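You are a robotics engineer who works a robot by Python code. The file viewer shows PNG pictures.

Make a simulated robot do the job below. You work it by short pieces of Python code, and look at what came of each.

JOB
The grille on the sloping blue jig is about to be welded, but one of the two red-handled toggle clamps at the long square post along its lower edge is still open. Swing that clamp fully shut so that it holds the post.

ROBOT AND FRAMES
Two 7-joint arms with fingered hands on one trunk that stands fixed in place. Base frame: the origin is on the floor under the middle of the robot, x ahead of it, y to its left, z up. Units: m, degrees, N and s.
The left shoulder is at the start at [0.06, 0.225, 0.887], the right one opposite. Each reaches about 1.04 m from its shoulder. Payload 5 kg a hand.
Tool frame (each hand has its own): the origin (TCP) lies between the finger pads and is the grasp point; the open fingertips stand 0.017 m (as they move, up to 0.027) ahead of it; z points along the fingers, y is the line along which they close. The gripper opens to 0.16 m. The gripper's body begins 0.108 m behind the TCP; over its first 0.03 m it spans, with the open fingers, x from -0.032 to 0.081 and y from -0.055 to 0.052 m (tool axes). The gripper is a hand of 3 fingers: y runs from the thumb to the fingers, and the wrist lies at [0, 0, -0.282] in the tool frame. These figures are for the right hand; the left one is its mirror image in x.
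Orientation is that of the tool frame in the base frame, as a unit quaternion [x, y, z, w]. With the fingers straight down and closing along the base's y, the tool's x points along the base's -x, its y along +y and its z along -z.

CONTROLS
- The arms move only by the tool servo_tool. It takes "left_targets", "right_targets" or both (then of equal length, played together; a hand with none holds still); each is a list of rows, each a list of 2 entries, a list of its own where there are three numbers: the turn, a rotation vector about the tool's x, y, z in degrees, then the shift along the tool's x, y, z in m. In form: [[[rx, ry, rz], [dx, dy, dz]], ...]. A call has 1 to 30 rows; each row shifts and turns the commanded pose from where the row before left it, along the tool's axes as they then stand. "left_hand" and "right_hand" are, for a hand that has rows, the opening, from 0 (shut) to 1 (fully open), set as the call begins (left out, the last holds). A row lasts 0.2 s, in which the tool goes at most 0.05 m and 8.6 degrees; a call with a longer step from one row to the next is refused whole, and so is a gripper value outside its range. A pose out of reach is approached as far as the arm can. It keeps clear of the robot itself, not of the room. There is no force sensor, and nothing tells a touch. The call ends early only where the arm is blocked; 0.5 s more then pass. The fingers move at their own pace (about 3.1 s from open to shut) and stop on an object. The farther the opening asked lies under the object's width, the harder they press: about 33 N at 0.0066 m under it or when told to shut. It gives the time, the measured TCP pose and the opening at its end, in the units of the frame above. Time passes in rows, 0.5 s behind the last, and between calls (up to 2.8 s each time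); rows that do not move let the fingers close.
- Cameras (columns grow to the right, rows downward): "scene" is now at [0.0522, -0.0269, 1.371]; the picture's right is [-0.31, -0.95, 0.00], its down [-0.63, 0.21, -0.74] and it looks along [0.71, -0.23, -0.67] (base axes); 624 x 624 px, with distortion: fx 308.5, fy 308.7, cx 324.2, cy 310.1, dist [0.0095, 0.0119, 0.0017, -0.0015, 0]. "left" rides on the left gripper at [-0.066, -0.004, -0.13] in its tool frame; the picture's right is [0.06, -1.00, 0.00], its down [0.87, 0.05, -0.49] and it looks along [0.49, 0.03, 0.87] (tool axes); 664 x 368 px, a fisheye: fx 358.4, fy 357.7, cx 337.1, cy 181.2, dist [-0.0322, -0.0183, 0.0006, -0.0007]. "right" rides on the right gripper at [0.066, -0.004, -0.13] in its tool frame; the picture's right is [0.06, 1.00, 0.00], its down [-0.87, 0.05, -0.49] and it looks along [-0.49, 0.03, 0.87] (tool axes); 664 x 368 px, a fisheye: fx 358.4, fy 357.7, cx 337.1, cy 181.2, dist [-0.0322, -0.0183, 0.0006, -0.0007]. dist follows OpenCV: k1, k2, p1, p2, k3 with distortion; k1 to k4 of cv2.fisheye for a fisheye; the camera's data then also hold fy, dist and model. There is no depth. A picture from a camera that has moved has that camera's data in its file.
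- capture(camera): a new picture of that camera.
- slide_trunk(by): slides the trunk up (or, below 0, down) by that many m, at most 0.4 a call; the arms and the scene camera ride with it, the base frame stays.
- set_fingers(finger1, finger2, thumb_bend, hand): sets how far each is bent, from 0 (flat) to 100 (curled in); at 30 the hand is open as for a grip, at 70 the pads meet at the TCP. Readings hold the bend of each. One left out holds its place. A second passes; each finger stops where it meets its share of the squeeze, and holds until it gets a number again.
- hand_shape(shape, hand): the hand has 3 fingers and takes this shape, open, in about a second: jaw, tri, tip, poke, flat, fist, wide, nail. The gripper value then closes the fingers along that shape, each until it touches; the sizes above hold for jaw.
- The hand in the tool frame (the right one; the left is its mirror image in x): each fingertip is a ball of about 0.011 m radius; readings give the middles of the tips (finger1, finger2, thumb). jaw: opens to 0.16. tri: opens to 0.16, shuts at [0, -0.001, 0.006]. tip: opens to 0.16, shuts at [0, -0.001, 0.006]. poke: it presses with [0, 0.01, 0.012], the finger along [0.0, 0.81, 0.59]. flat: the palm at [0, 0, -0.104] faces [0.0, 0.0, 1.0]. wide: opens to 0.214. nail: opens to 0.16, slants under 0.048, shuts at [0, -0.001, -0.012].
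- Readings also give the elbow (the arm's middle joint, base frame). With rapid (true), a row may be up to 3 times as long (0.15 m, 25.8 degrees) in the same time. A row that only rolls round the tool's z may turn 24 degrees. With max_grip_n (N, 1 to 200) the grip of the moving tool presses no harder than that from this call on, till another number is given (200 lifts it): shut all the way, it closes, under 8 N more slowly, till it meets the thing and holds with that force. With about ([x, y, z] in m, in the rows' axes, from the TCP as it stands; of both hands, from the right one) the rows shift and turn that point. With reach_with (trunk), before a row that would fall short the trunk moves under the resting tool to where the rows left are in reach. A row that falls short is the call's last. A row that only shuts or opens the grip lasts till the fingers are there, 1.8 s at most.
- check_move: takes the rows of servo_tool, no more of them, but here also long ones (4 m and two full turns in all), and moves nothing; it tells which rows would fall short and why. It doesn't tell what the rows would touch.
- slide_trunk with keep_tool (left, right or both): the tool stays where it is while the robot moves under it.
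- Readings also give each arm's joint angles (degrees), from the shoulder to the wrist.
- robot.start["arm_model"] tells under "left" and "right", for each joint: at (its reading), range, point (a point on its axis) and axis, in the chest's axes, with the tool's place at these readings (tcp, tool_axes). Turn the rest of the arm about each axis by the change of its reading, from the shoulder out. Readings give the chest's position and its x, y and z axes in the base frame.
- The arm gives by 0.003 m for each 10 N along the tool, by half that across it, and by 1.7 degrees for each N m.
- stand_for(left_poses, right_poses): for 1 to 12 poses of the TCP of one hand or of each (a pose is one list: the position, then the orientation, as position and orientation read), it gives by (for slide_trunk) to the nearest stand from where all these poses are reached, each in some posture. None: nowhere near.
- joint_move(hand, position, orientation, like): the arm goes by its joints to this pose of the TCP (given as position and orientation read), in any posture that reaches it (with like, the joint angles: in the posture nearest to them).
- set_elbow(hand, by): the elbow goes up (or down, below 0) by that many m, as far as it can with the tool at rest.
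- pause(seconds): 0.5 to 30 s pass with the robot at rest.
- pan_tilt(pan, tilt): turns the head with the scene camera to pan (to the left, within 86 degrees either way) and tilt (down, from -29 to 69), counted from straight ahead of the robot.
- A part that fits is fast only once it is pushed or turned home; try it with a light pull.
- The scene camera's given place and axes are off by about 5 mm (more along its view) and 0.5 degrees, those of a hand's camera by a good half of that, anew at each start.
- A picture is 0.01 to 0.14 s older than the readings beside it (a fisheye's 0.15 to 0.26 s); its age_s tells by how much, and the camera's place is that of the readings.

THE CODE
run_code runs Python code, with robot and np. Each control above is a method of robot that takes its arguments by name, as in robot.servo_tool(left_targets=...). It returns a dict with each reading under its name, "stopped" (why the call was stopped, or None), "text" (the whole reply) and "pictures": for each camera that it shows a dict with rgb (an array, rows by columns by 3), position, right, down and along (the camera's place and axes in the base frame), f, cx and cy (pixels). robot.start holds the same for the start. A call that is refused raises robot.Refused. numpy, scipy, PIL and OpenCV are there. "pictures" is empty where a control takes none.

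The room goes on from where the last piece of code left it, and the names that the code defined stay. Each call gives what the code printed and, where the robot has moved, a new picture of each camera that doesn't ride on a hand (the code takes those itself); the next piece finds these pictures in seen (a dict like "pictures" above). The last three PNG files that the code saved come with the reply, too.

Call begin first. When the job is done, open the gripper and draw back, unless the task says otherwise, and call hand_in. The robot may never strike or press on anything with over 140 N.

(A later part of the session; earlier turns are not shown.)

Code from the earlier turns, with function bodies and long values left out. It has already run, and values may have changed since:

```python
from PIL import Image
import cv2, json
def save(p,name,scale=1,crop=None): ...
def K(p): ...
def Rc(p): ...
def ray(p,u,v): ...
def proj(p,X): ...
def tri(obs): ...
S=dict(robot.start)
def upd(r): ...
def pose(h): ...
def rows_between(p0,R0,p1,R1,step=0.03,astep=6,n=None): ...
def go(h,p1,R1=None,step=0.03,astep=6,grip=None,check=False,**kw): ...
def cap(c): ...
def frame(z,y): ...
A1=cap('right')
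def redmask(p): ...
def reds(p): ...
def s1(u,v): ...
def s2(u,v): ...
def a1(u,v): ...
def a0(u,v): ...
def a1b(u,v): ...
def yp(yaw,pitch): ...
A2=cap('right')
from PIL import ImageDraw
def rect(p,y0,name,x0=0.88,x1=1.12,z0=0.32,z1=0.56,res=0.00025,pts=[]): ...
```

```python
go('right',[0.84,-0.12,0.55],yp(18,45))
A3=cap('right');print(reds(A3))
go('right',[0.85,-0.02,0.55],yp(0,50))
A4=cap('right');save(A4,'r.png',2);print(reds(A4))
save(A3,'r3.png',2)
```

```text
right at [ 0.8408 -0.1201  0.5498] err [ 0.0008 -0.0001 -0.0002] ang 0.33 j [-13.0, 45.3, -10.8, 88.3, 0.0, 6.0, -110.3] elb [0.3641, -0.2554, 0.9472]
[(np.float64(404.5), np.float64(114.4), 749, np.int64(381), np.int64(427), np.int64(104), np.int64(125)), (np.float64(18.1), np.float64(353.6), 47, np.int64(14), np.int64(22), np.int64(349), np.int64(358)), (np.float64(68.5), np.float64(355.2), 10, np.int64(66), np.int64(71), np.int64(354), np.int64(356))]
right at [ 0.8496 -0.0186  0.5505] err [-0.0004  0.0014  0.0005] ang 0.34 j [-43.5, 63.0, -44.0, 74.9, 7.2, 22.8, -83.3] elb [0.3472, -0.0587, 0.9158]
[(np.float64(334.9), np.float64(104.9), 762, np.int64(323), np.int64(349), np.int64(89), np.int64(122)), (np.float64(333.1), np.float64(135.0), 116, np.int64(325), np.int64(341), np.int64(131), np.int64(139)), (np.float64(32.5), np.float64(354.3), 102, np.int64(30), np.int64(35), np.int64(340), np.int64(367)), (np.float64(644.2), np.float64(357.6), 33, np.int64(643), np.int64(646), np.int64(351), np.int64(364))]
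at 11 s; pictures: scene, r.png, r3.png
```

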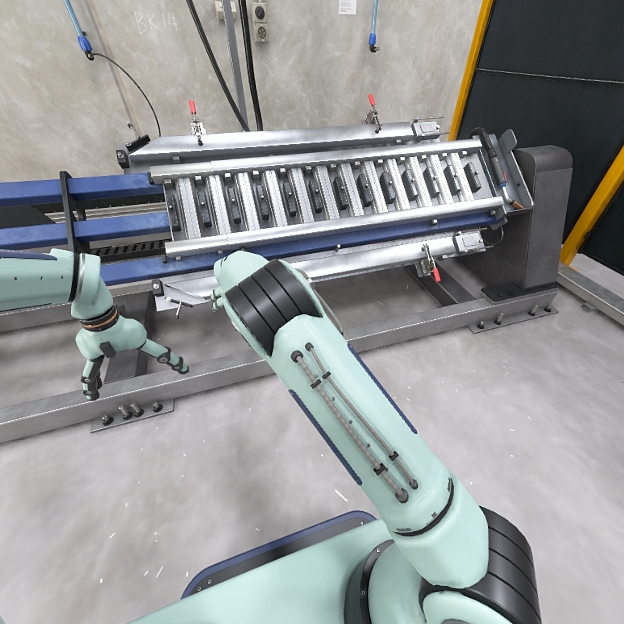

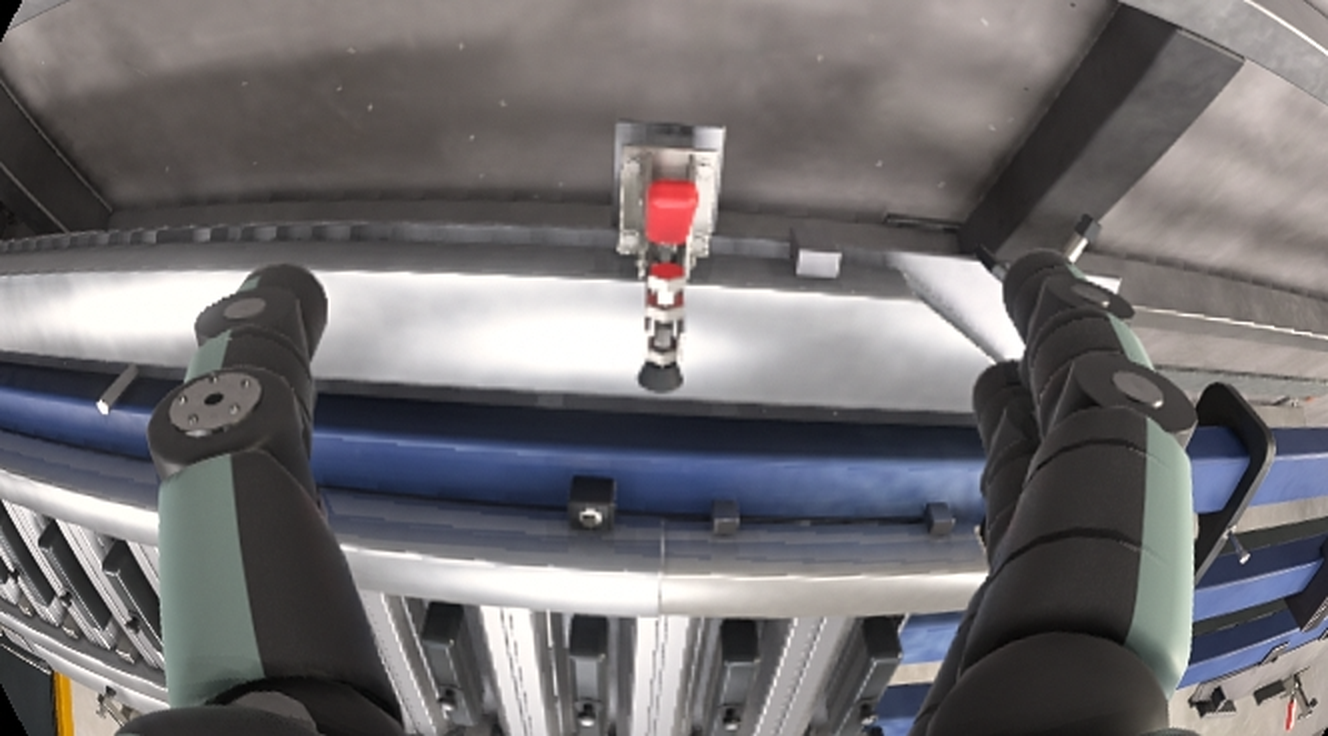

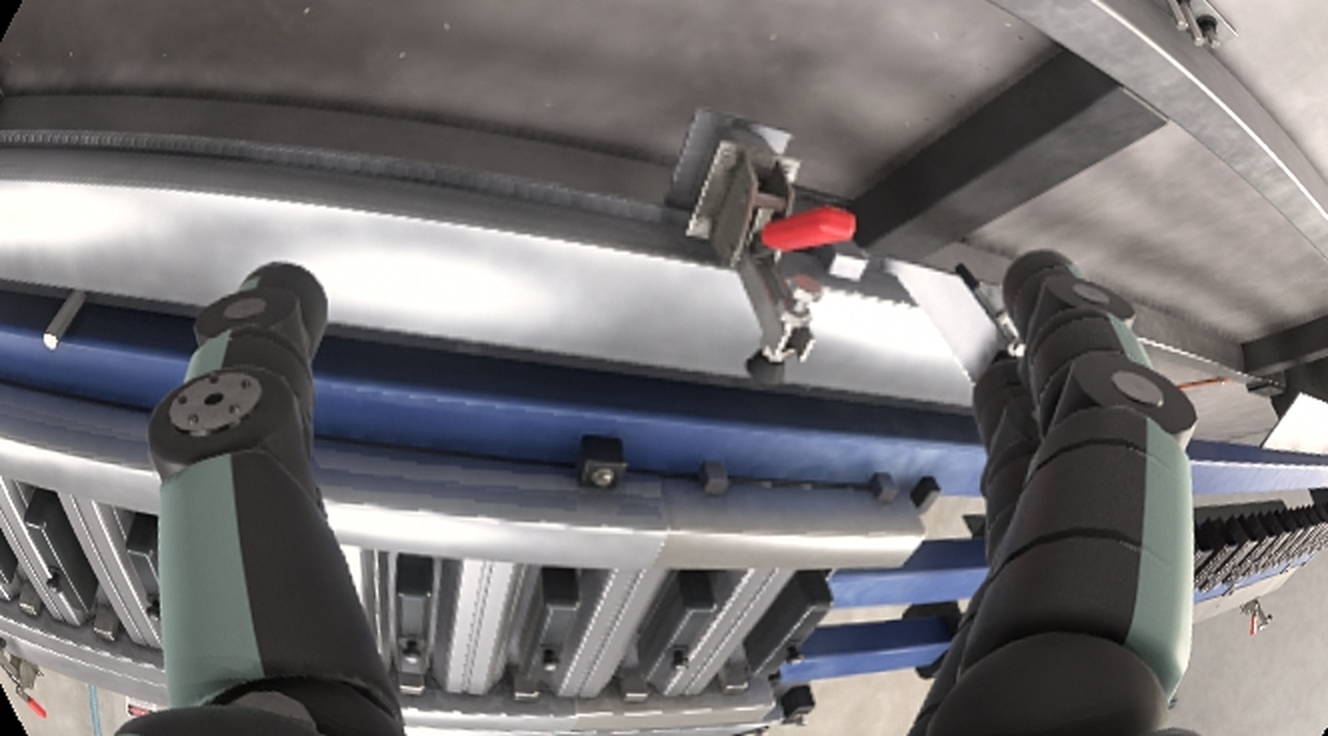

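```python
print('red',tri([(A2,411.5,134.4),(A3,404.5,114.4),(A4,334.9,104.9)]))
print('tip',tri([(A2,305+905/7-.5,45+655/7-.5),(A3,420.5,111.5),(A4,336,97)]))
print('pad',tri([(A2,379,193),(A3,382,184),(A4,330,188)]))
print('corner',tri([(A2,305+305/7-.5,45+82/7-.5),(A3,347.7,54.5),(A4,308.3,60.8)]))
print('corner2',tri([(A2,305+555/7-.5,45+205/7-.5),(A3,396.5,67),(A4,362.5,63)]))
print('blueblock',tri([(A2,267,230),(A3,301,238),(A4,295,258.5)]))
rect(A2,-0.021,'a.png');rect(A3,-0.021,'b.png')
save(A4,'r.png',7,(280,50,390,205))
```

```text
red (array([ 0.95567369, -0.02025819,  0.45653916]), [0.0041, 0.0017, 0.0024])
tip (array([ 0.9311271 , -0.01982716,  0.46451596]), [0.0034, 0.0018, 0.0016])
pad (array([ 0.99584189, -0.02081122,  0.51067377]), [0.0029, 0.0019, 0.0014])
corner (array([ 1.01548511, -0.05142555,  0.36325196]), [0.0051, 0.0027, 0.0028])
corner2 (array([1.01394877, 0.00703463, 0.36337957]), [0.0053, 0.0026, 0.0027])
blueblock (array([ 1.13977478, -0.0573597 ,  0.55157145]), [0.0043, 0.003, 0.0015])
at 11 s; pictures: a.png, b.png, r.png
```

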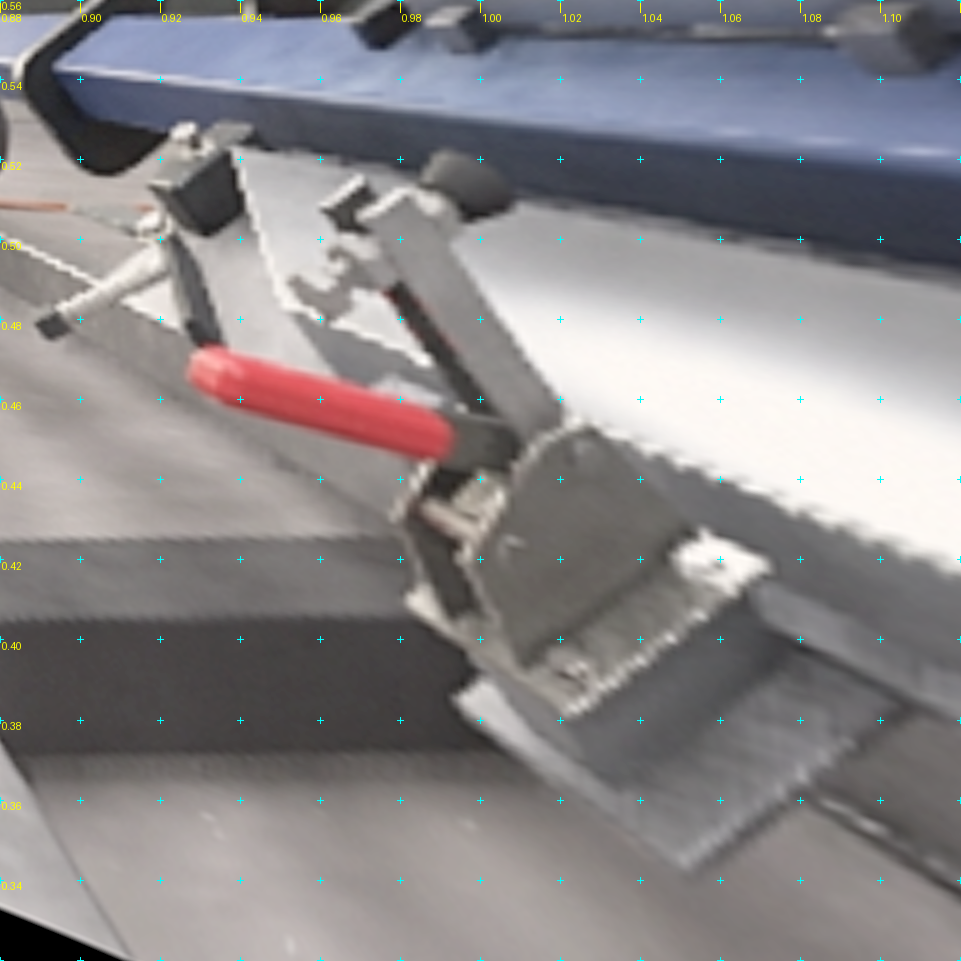

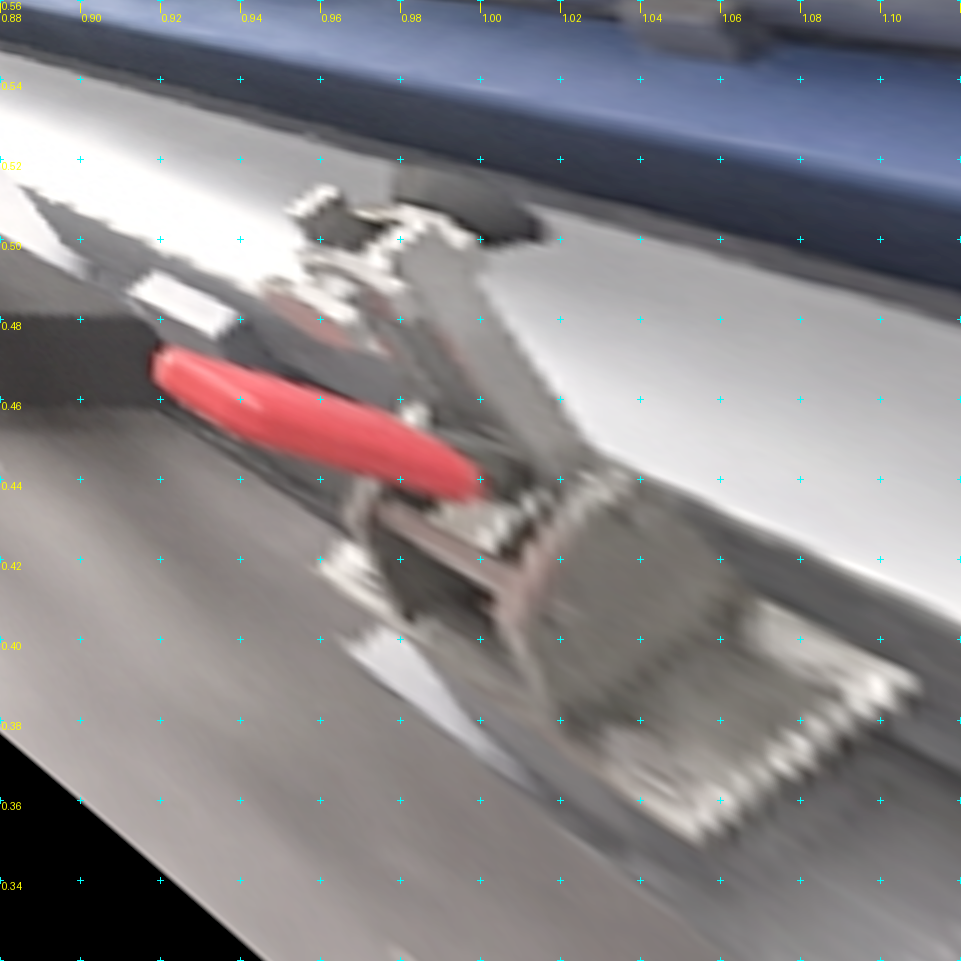

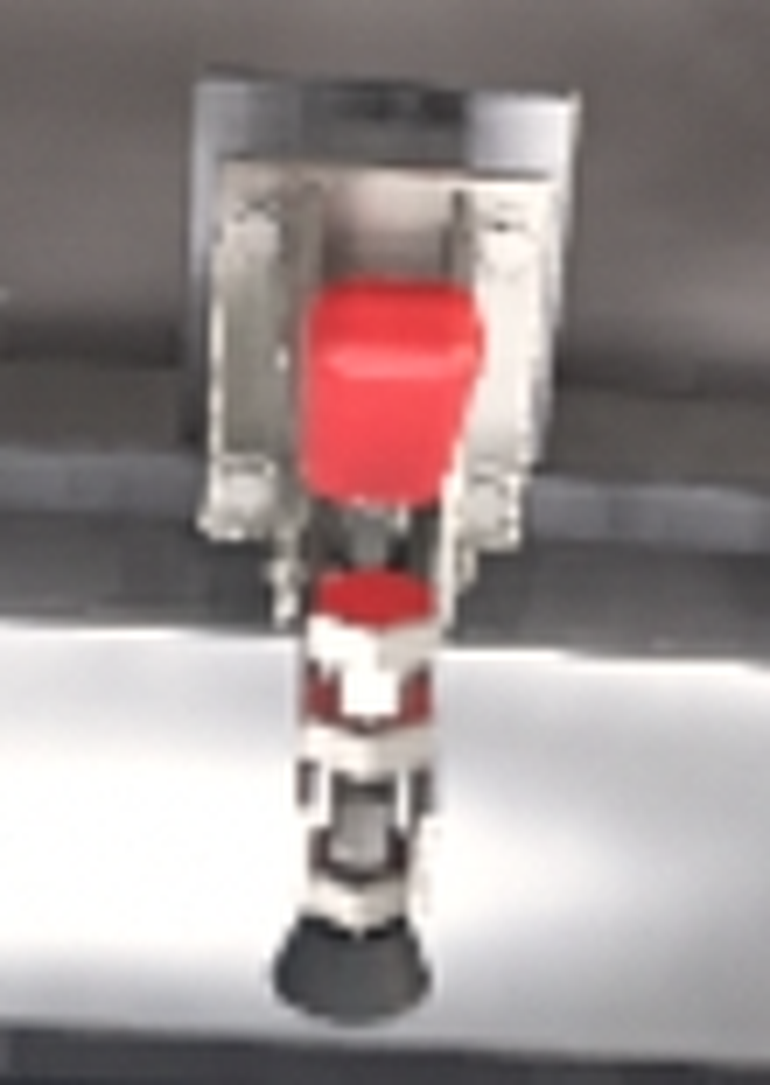

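```python
go('right',[0.80,-0.30,0.57],yp(0,45))
print(go('right',[0.85,-0.63,0.53],yp(-40,38),check=True))
go('right',[0.85,-0.63,0.53],yp(-40,38))
robot.pause(seconds=0.5)
B2=cap('right');save(B2,'r.png',2);print(reds(B2))
```

```text
right at [ 0.8023 -0.3008  0.5689] err [ 0.0023 -0.0008 -0.0011] ang 0.4 j [-11.5, 35.8, -22.4, 98.3, -3.9, 1.0, -96.8] elb [0.3216, -0.2909, 0.9862]
every row is in reach
right fingertips at the last pose, as now bent (base frame): [[0.904, -0.558, 0.514], [0.918, -0.57, 0.538], [0.793, -0.703, 0.526]]
right at [ 0.8497 -0.6292  0.5279] err [-0.0003  0.0008 -0.0021] ang 0.29 j [-2.1, 58.4, -48.8, 67.3, 8.4, 7.9, -75.1] elb [0.4181, -0.305, 0.8597]
[(np.float64(248.3), np.float64(89.8), 950, np.int64(229), np.int64(268), np.int64(65), np.int64(114)), (np.float64(326.2), np.float64(350.8), 145, np.int64(323), np.int64(329), np.int64(332), np.int64(367))]
at 16 s; pictures: scene, r.png
```

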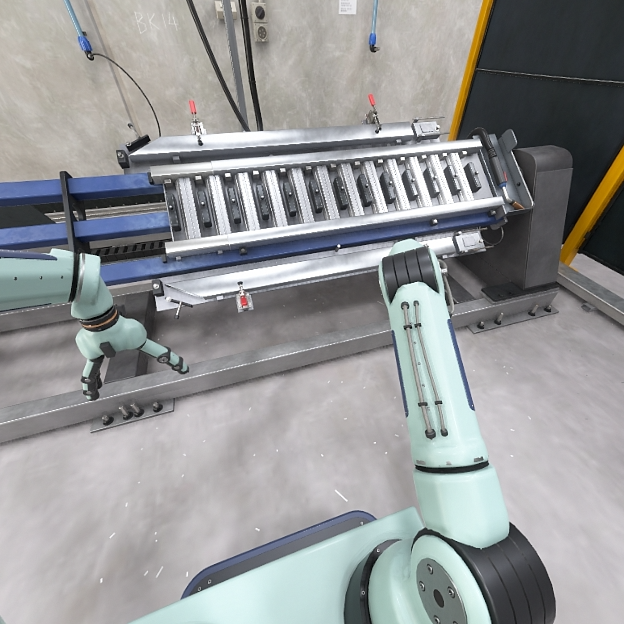

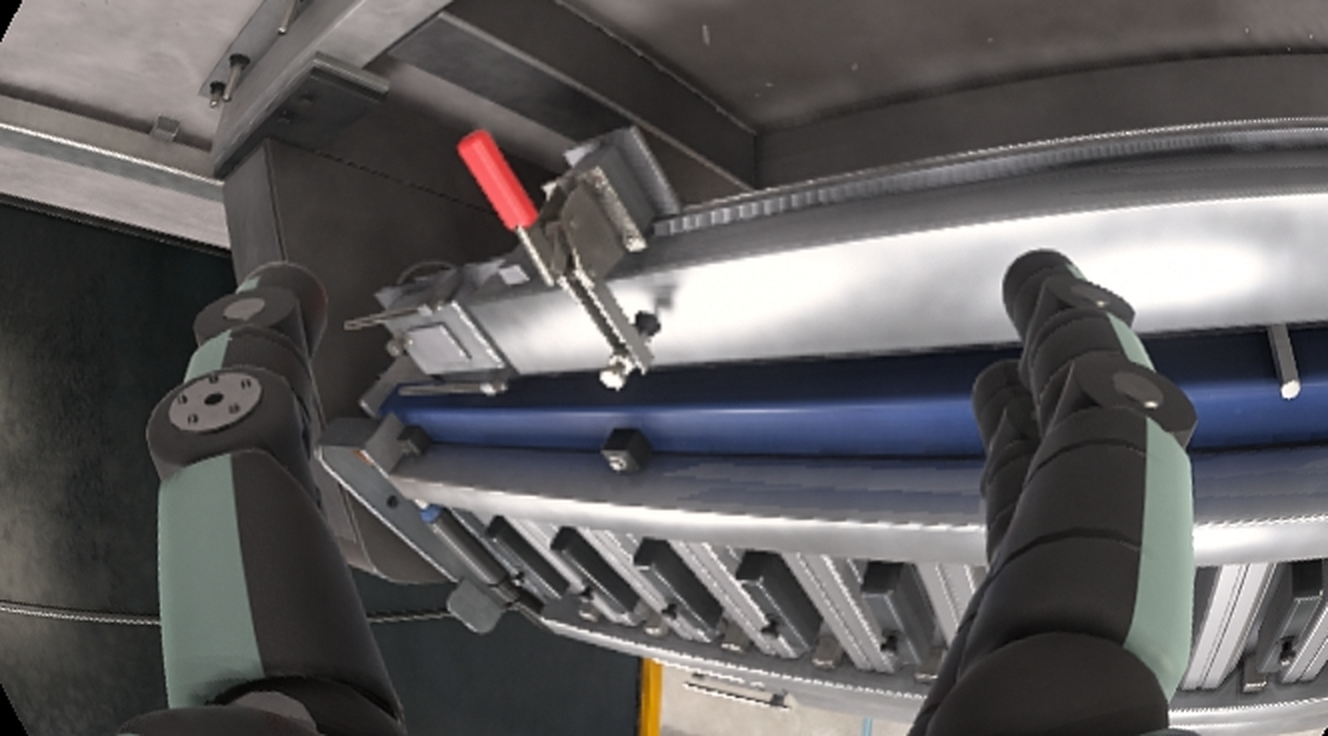

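```python
go('right',[0.83,-0.74,0.55],yp(-15,48))
robot.pause(seconds=0.5)
B3=cap('right');save(B3,'r.png',2);print(reds(B3))
r3=max(reds(B3),key=lambda a:a[2])
X,e=tri([(B2,248.3,89.8),(B3,r3[0],r3[1])]);print(X,e)
rect(B2,X[1],'a.png')
```

```text
right at [ 0.8277 -0.7407  0.5531] err [-0.0023 -0.0007  0.0031] ang 0.16 j [33.6, 60.4, -7.8, 25.3, -2.1, 51.6, -135.1] elb [0.3657, -0.4767, 0.7701]
[(np.float64(277.3), np.float64(72.1), 1256, np.int64(263), np.int64(292), np.int64(42), np.int64(103)), (np.float64(7.2), np.float64(248.2), 13, np.int64(5), np.int64(8), np.int64(246), np.int64(251)), (np.float64(0.9), np.float64(255.8), 11, np.int64(0), np.int64(2), np.int64(253), np.int64(259)), (np.float64(5.9), np.float64(272.8), 16, np.int64(4), np.int64(7), np.int64(270), np.int64(276)), (np.float64(4.7), np.float64(281.3), 15, np.int64(3), np.int64(6), np.int64(278), np.int64(284)), (np.float64(3.6), np.float64(302.2), 125, np.int64(0), np.int64(6), np.int64(287), np.int64(316)), (np.float64(5.5), np.float64(331.5), 92, np.int64(2), np.int64(8), np.int64(317), np.int64(344)), (np.float64(7.9), np.float64(348.7), 17, np.int64(6), np.int64(9), np.int64(346), np.int64(352))]
[ 0.94226952 -0.8266684   0.41232123] [0.0011, 0.0011]
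at 19 s; pictures: scene, r.png, a.png
```

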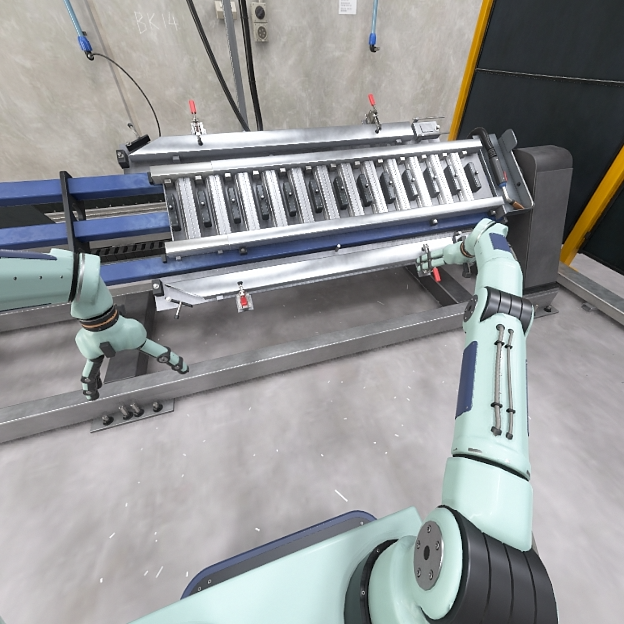

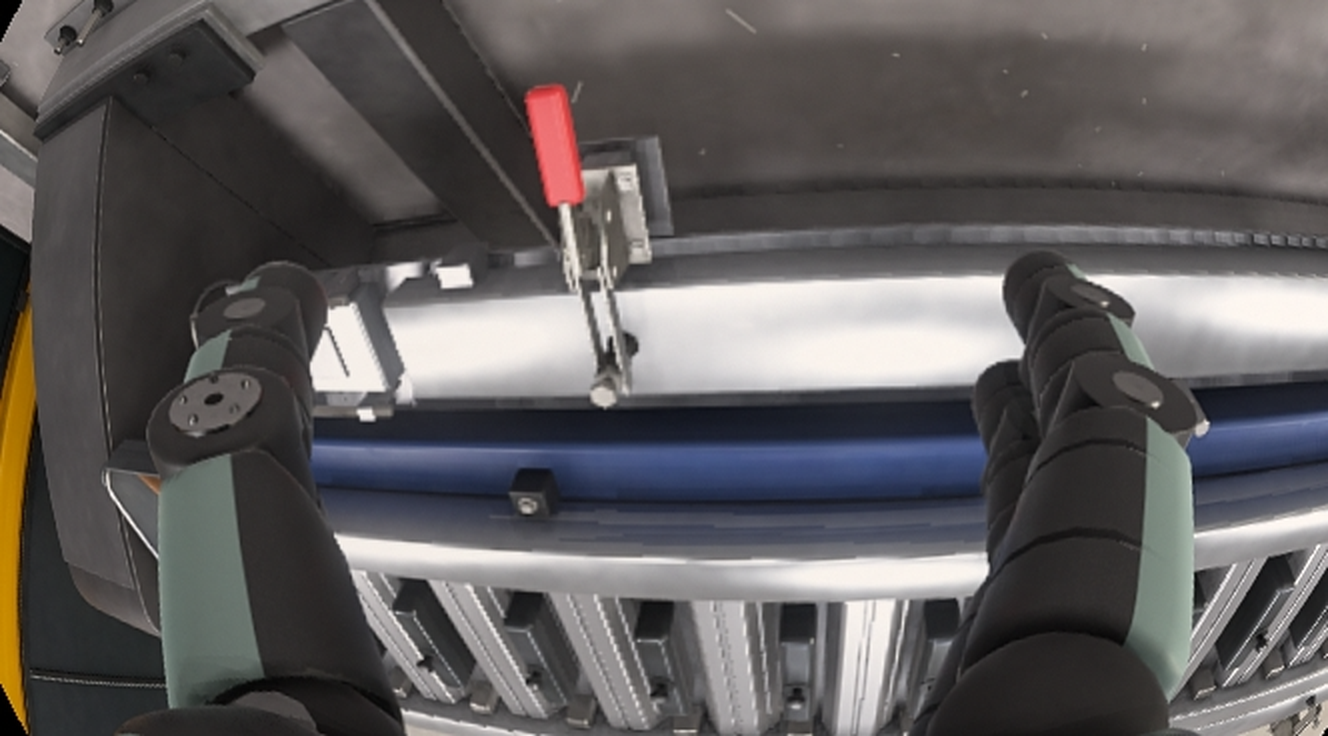

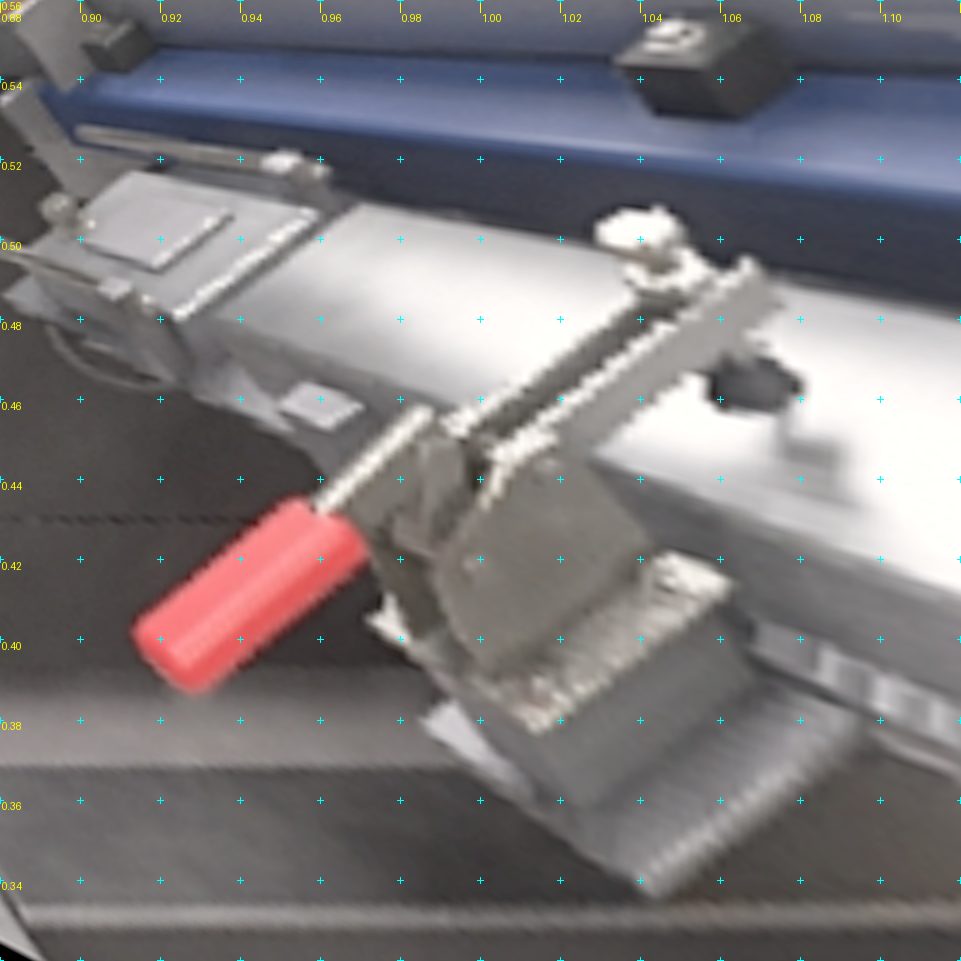

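```python
go('right',[0.80,-0.55,0.57],yp(-10,42))
go('right',[0.76,-0.22,0.55],yp(10,35))
out=[]
for sh in ['poke','fist']:
    r=upd(robot.hand_shape(shape=sh,hand='right'))
    r=upd(robot.pause(seconds=1.5))
    print(sh,r['right_bend'],r['right_fingertips'],r['right_width'])
    p=cap('right');q=cap('scene')
    a=Image.fromarray(p['rgb']);b=Image.fromarray(q['rgb']).crop((240,240,380,340)).resize((515,368),Image.LANCZOS)
    im=Image.new('RGB',(664+515,368));im.paste(a,(0,0));im.paste(b,(664,0));im.save(sh+'.png')
```

```text
right at [ 0.8011 -0.55    0.5673] err [ 0.0011  0.     -0.0027] ang 0.32 j [22.1, 35.5, -3.9, 84.1, 5.4, 7.6, -121.6] elb [0.3051, -0.427, 0.9392]
right at [ 0.7593 -0.2202  0.5483] err [-0.0007 -0.0002 -0.0017] ang 0.45 j [7.4, 33.5, 5.6, 114.9, 15.4, -26.6, -117.7] elb [0.313, -0.3612, 0.9726]
poke [71.0, 71.0, 100.0] [[0.0151, 0.0237, -0.0219], [-0.0157, 0.0243, -0.0215], [-0.0001, 0.0297, -0.0191]] 0.0002
fist [87.0, 87.0, 72.0] [[0.0151, -0.0345, -0.0132], [-0.0149, -0.0352, -0.0127], [-0.0002, -0.0002, -0.0084]] 0.0002
at 30 s; pictures: scene, poke.png, fist.png
```

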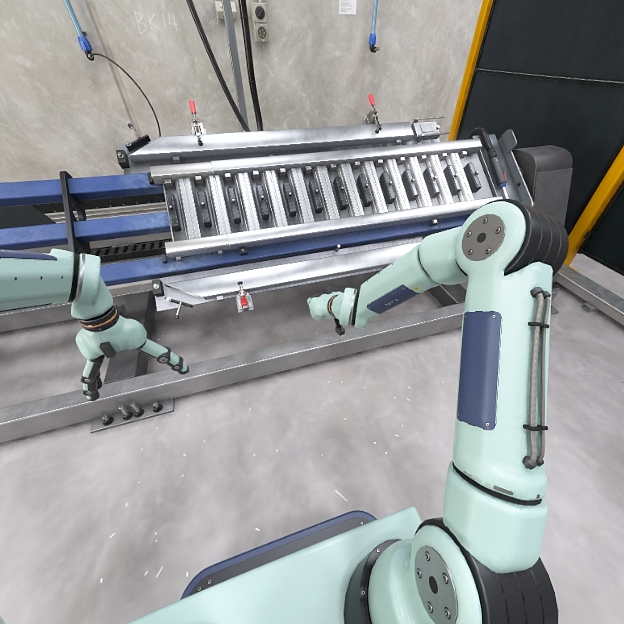

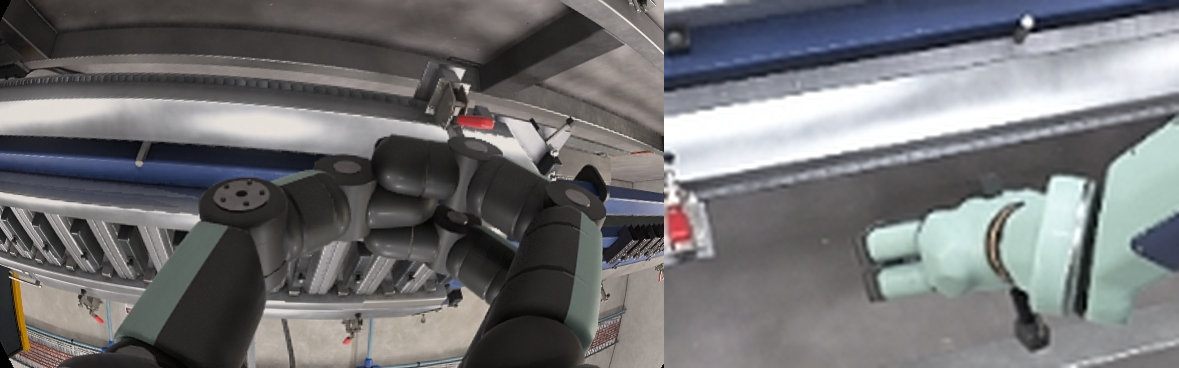

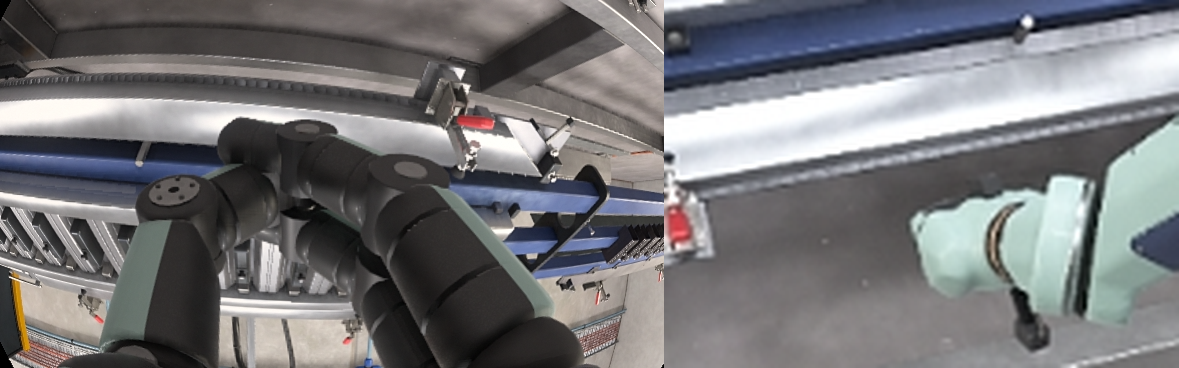

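```python
F0=cap('right');save(F0,'r.png',4,(180,90,480,260))
p,R=pose('right')
def onplane_tool(P_,u,v,x):
    o,d=ray(P_,u,v);o=R.inv().apply(o-p);d=R.inv().apply(d);return o+d*(x-o[0])/d[0]
print('DIP disc',onplane_tool(F0,306,130,0.028),'PIP',onplane_tool(F0,405,172,0.029))
print('tip proj',proj(F0,p+R.apply(S['right_fingertips'])))
print('T lever end',tri([(A2,473,144),(A3,482,135),(A4,544,111)]))
print(go('left',[0.84,0.16,0.50],yp(-52,8),check=True))
```

```text
DIP disc [ 0.028      -0.00961521 -0.036485  ] PIP [ 0.029       0.01400708 -0.06045165]
tip proj [[241.71490937 137.10381407]
 [245.14692335 206.05065044]
 [334.74029266 173.37763314]]
T lever end (array([0.99441077, 0.16796573, 0.41968459]), [0.009, 0.0398, 0.0315])
every row is in reach
left fingertips at the last pose, as now bent (base frame): [[0.917, 0.209, 0.515], [0.914, 0.213, 0.485], [0.77, 0.099, 0.499]]
at 30 s; pictures: scene, r.png
```

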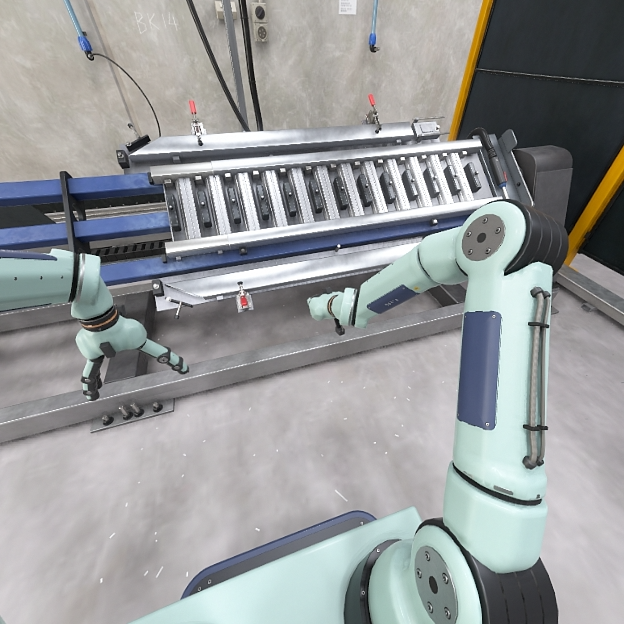

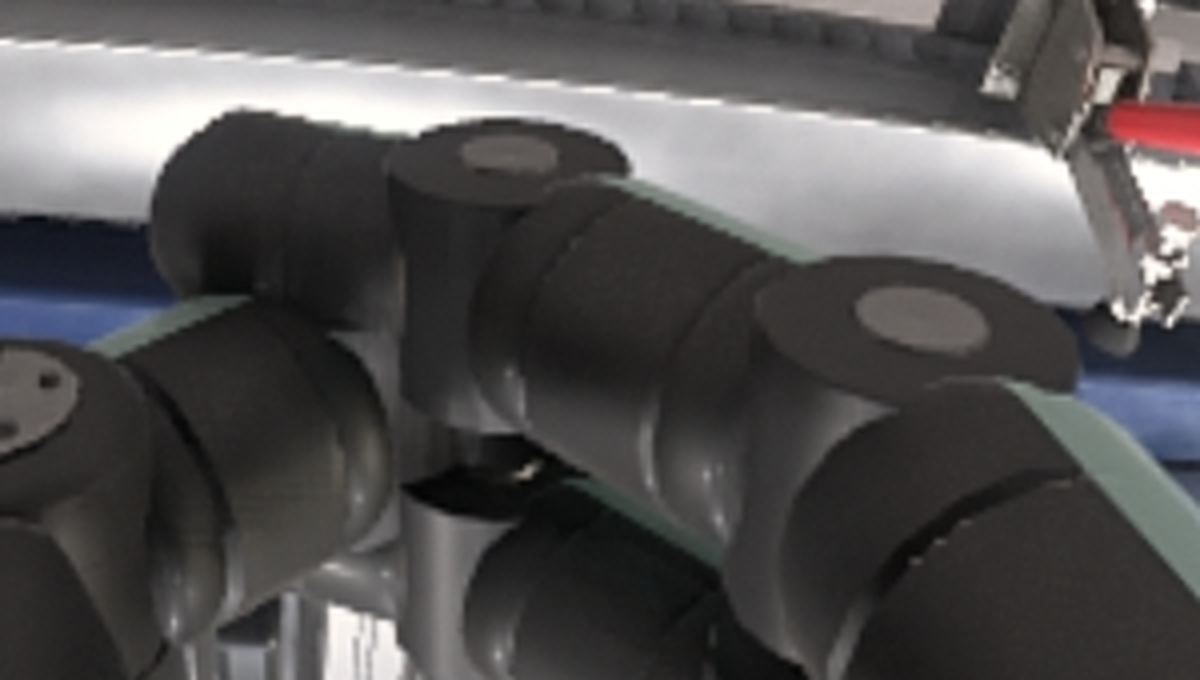

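```python
print('T lever end',tri([(A2,473,144),(A4,544,111),s1(213,535)]))
print('T lever knob',tri([(A2,449,177),(A3,508,175),s1(148,395)]))
print(go('left',[0.85,0.22,0.52],yp(-60,8),check=True))
```

```text
T lever end (array([1.01169754, 0.22689015, 0.39912182]), [0.0057, 0.0051, 0.004])
T lever knob (array([1.06932987, 0.24357138, 0.44444082]), [0.0068, 0.0054, 0.006])
every row is in reach
left fingertips at the last pose, as now bent (base frame): [[0.933, 0.258, 0.534], [0.931, 0.261, 0.505], [0.773, 0.169, 0.519]]
at 30 s; pictures: scene
```

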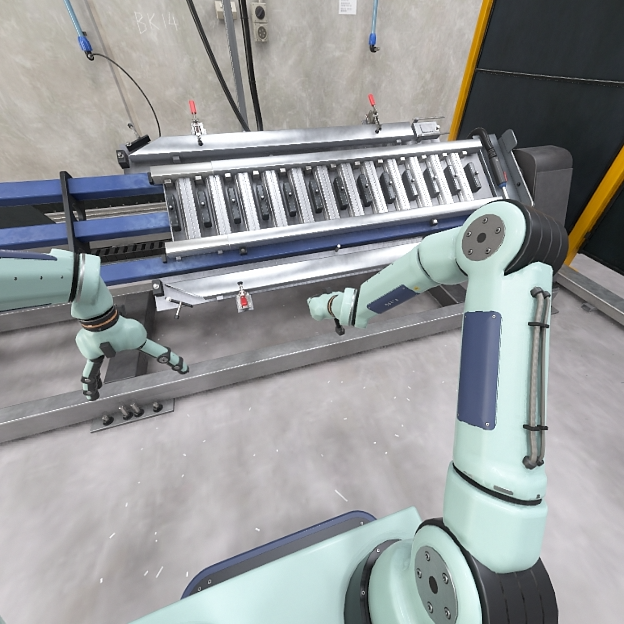

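```python
print(go('left',[0.875,0.19,0.50],yp(-62,8),check=True))
go('left',[0.76,0.23,0.54],yp(-45,25))
go('left',[0.875,0.19,0.50],yp(-62,8))
robot.pause(seconds=0.5)
L1=cap('left');save(L1,'l.png',2);print(reds(L1))
rect(L1,-0.021,'a.png')
```

```text
every row is in reach
left fingertips at the last pose, as now bent (base frame): [[0.959, 0.225, 0.514], [0.957, 0.229, 0.485], [0.796, 0.142, 0.499]]
left at [0.76   0.2307 0.5411] err [0.     0.0007 0.0011] ang 0.21 j [53.9, 53.2, 52.3, 98.8, 17.0, 15.4, -13.4] elb [0.2844, 0.5396, 0.81]
left at [0.8742 0.1867 0.498 ] err [-0.0008 -0.0033 -0.002 ] ang 0.69 j [35.4, 83.0, 51.5, 42.3, -1.9, 66.2, -35.2] elb [0.406, 0.4283, 0.6387]
[(np.float64(470.8), np.float64(9.1), 81, np.int64(463), np.int64(478), np.int64(2), np.int64(16)), (np.float64(361.5), np.float64(79.6), 816, np.int64(333), np.int64(389), np.int64(69), np.int64(90))]
at 35 s; pictures: scene, l.png, a.png
```

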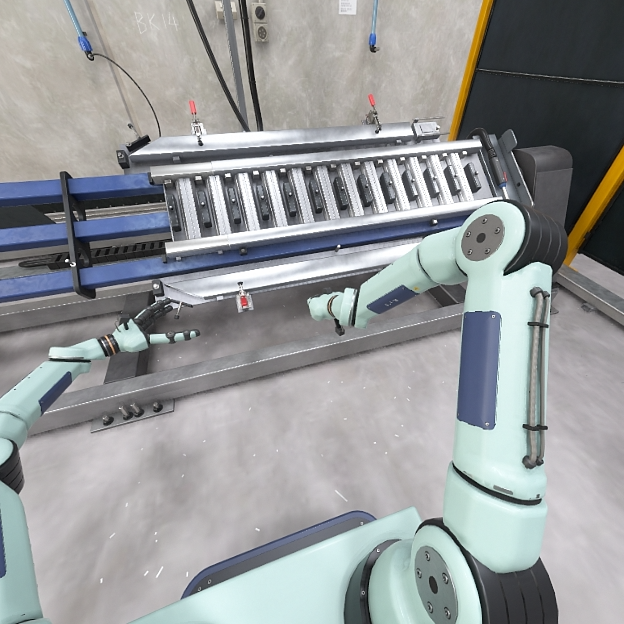

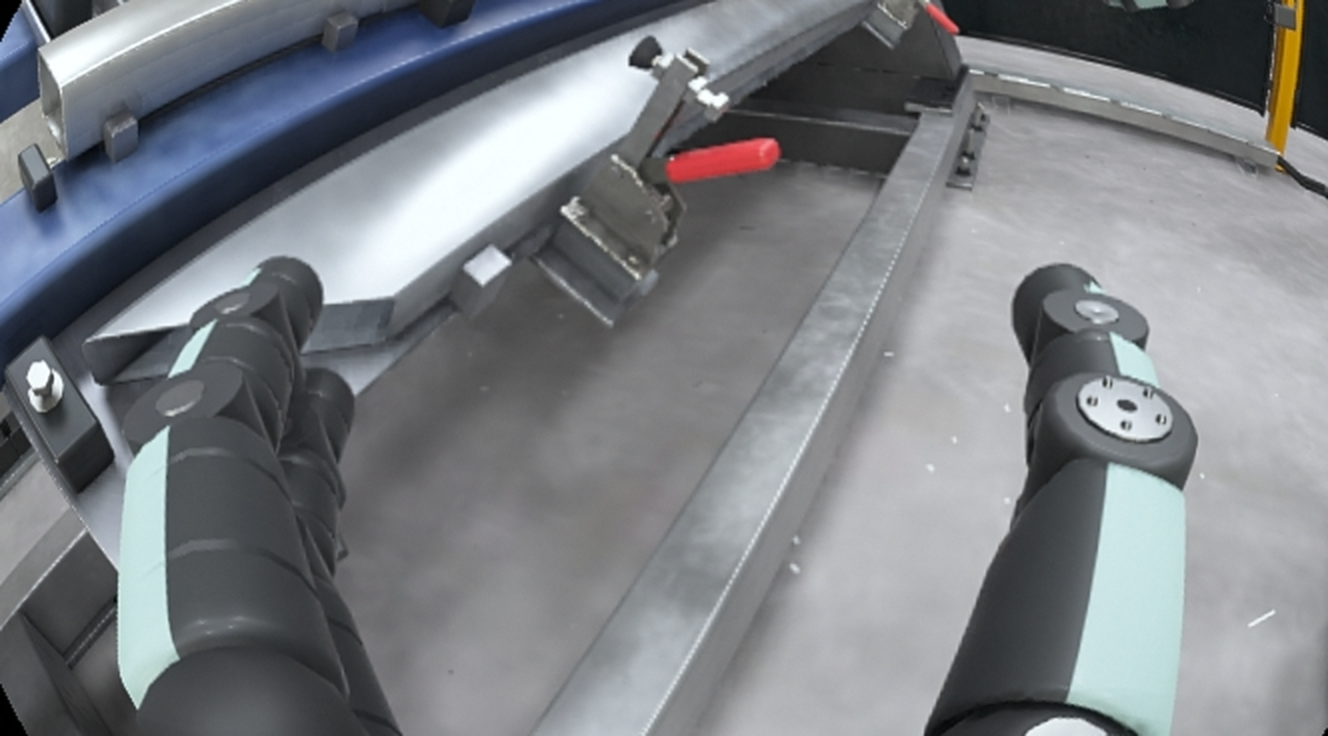

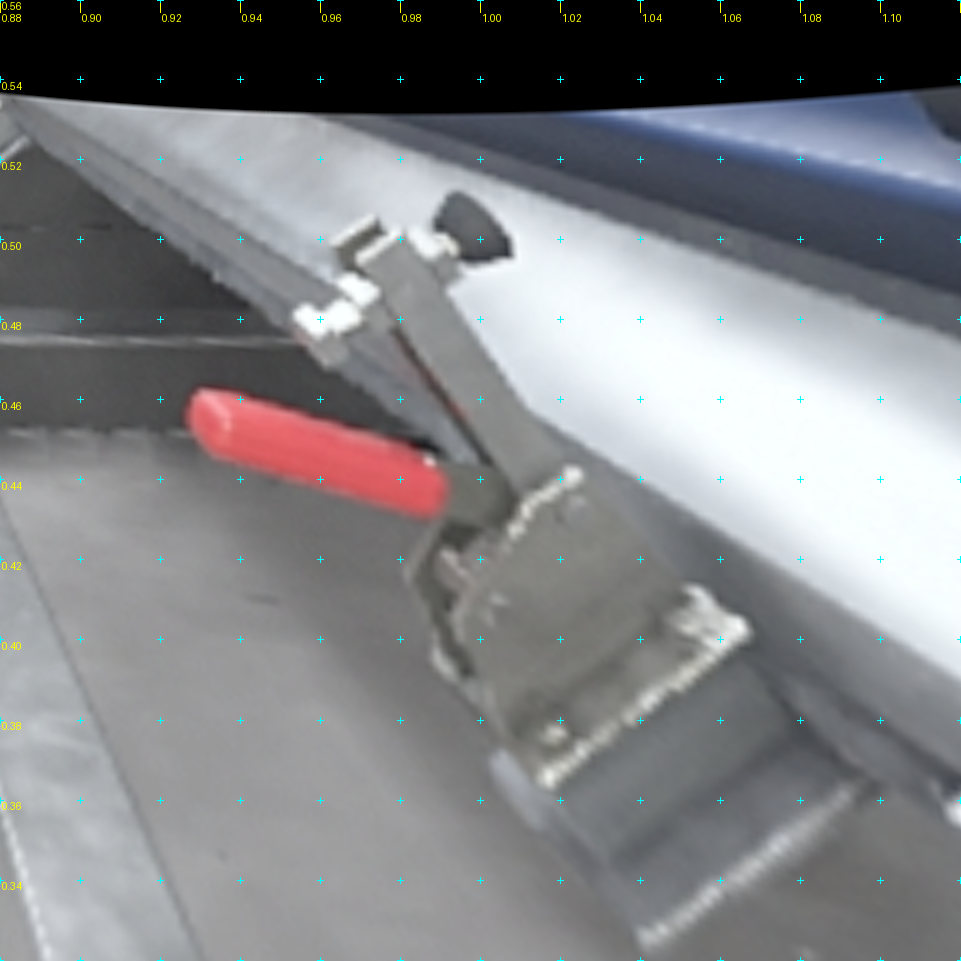

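```python
b=np.array(S['right_fingertips'][0]);print(b)
RP=yp(0,10)
def ball(): 
    p,R=pose('right');return p+R.apply(S['right_fingertips'][0])
def tcp_for(B,R): return np.array(B)-R.apply(b)
print(go('right',tcp_for([0.885,-0.025,0.485],RP),RP,check=True))
go('right',tcp_for([0.80,-0.06,0.51],RP),RP)
go('right',tcp_for([0.885,-0.025,0.485],RP),RP,step=0.02)
upd(robot.pause(seconds=0.5))
def look():
    global L,Rr
    L=cap('left');Rr=cap('right')
    B=ball();print('ball',B.round(4),'bend',S['right_bend'],S['right_fingertips'])
    rect(L,-0.021,'a.png',x0=0.85,x1=1.10,z0=0.34,z1=0.54,pts=[(B[0],B[2])])
    save(Rr,'r.png',2)
look()
```

```text
[ 0.0142 -0.0352 -0.0146]
every row is in reach
right fingertips at the last pose, as now bent (base frame): [[0.884, -0.025, 0.488], [0.889, -0.025, 0.517], [0.894, 0.01, 0.501]]
right at [ 0.8166 -0.0248  0.5241] err [-0.0002 -0.      0.0027] ang 0.47 j [-7.9, 62.4, 11.7, 103.3, 42.7, -82.2, -101.5] elb [0.4288, -0.223, 0.8523]
right at [0.9015 0.0096 0.497 ] err [-0.0003 -0.0006  0.0006] ang 0.26 j [-10.6, 73.3, 10.0, 80.2, 40.6, -68.7, -110.2] elb [0.4495, -0.1748, 0.7911]
ball [ 0.881  -0.0274  0.4862] bend [89.0, 90.0, 71.0] [[0.0142, -0.0371, -0.018], [-0.0152, -0.0379, -0.0188], [0.0004, -0.0014, -0.0077]]
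at 39 s; pictures: scene, a.png, r.png
```

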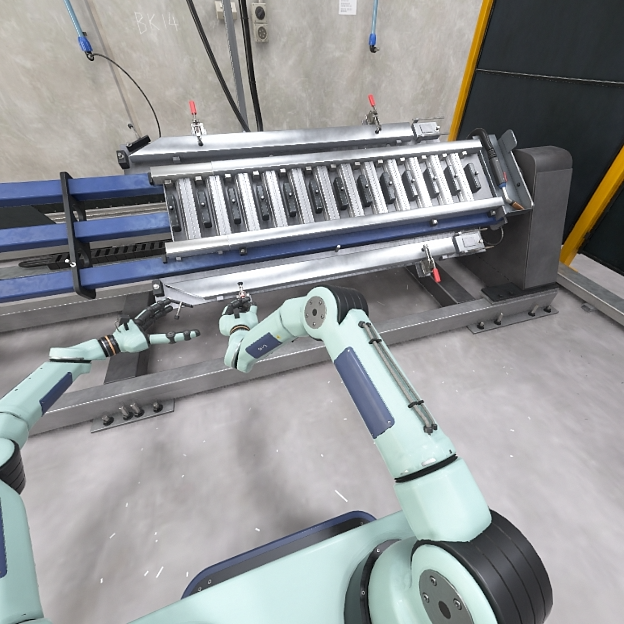

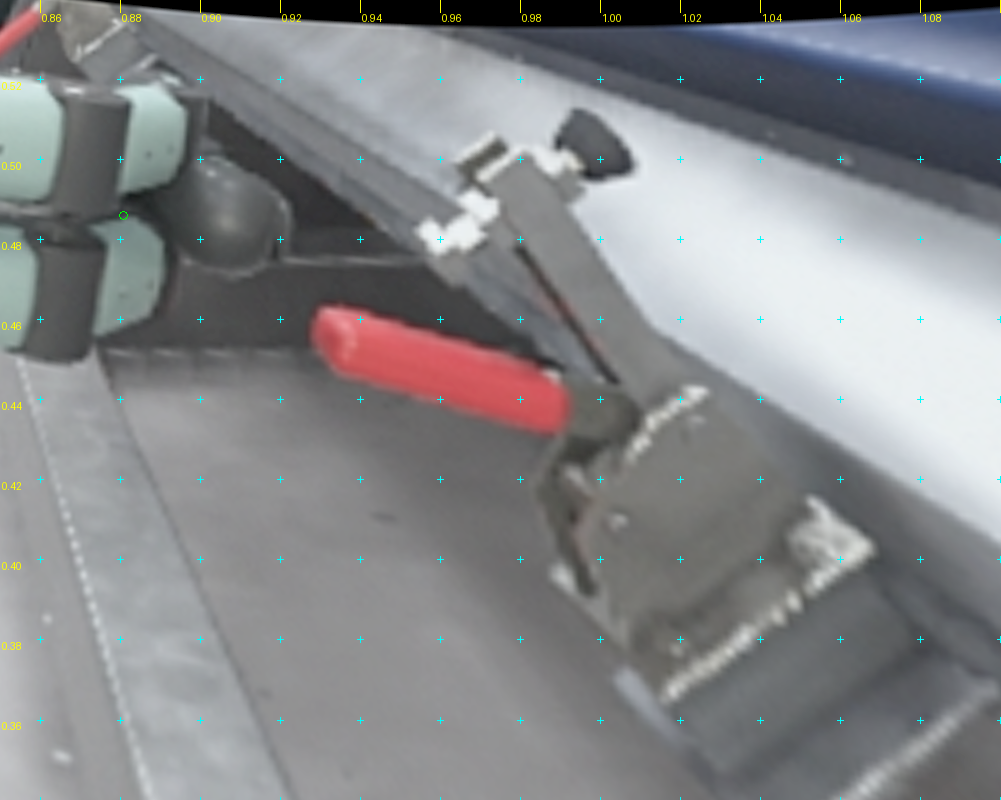

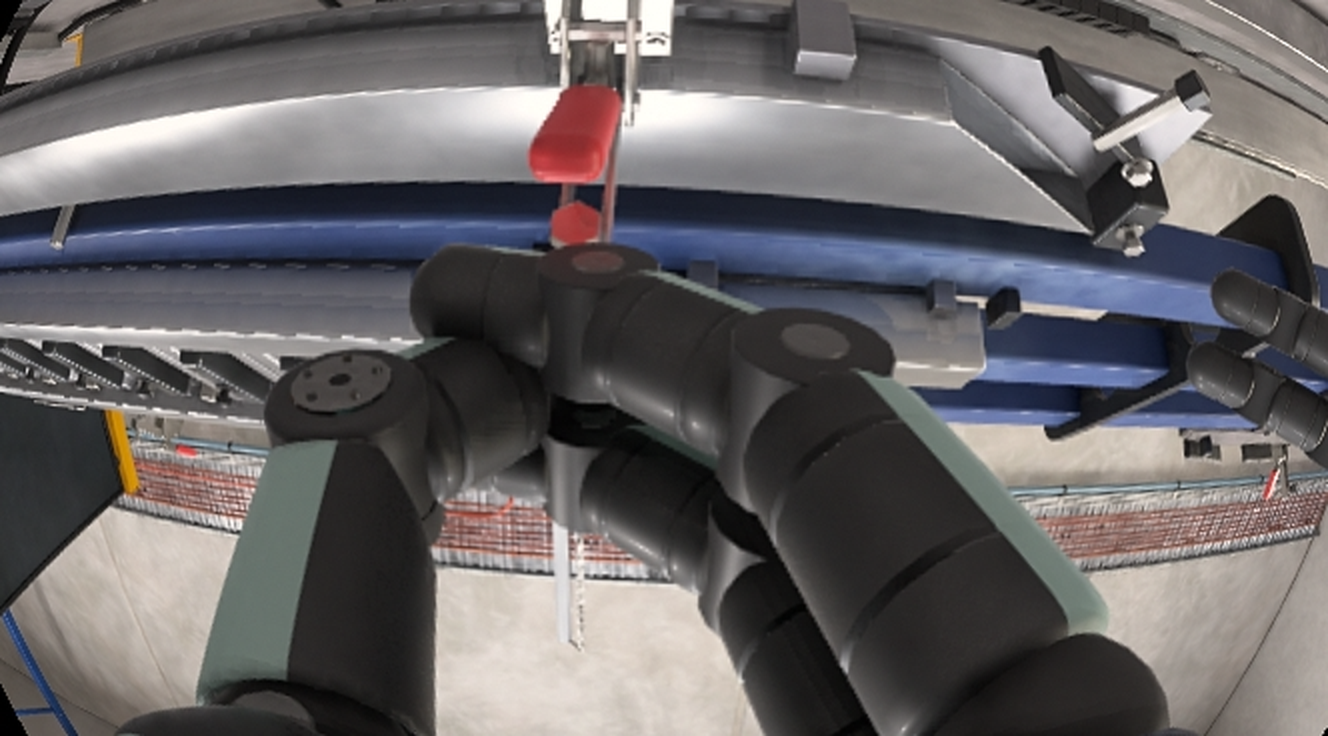

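```python
p,R=pose('right')
go('right',p+[-0.05,-0.06,0.0],RP)
upd(robot.hand_shape(shape='jaw',hand='right'));upd(robot.pause(seconds=3))
print(S['right_bend'],S['right_fingertips'])
upd(robot.set_fingers(finger1=92,finger2=92,thumb_bend=30,hand='right'))
for i in range(3):
    upd(robot.pause(seconds=1.5));print(S['right_bend'],S['right_fingertips'])
look()
```

```text
right at [ 0.852  -0.048   0.4968] err [ 0.0006  0.0024 -0.0003] ang 0.5 j [-5.3, 66.1, 9.8, 96.6, 36.7, -77.7, -101.7] elb [0.4419, -0.2286, 0.8209]
[83.0, 83.0, 34.0] [[0.0145, -0.024, -0.0072], [-0.0146, -0.0252, -0.0084], [-0.0006, -0.002, 0.0106]]
[84.0, 85.0, 33.0] [[0.0147, -0.0199, -0.0153], [-0.0151, -0.0202, -0.0156], [-0.0003, 0.0069, 0.0083]]
[84.0, 85.0, 33.0] [[0.0147, -0.0199, -0.0153], [-0.0151, -0.0202, -0.0156], [-0.0003, 0.0069, 0.0083]]
[84.0, 85.0, 33.0] [[0.0147, -0.0199, -0.0153], [-0.0151, -0.0202, -0.0156], [-0.0003, 0.0069, 0.0083]]
ball [ 0.8347 -0.0677  0.4848] bend [84.0, 85.0, 33.0] [[0.0147, -0.0199, -0.0153], [-0.0151, -0.0202, -0.0156], [-0.0003, 0.0069, 0.0083]]
at 50 s; pictures: scene, a.png, r.png
```

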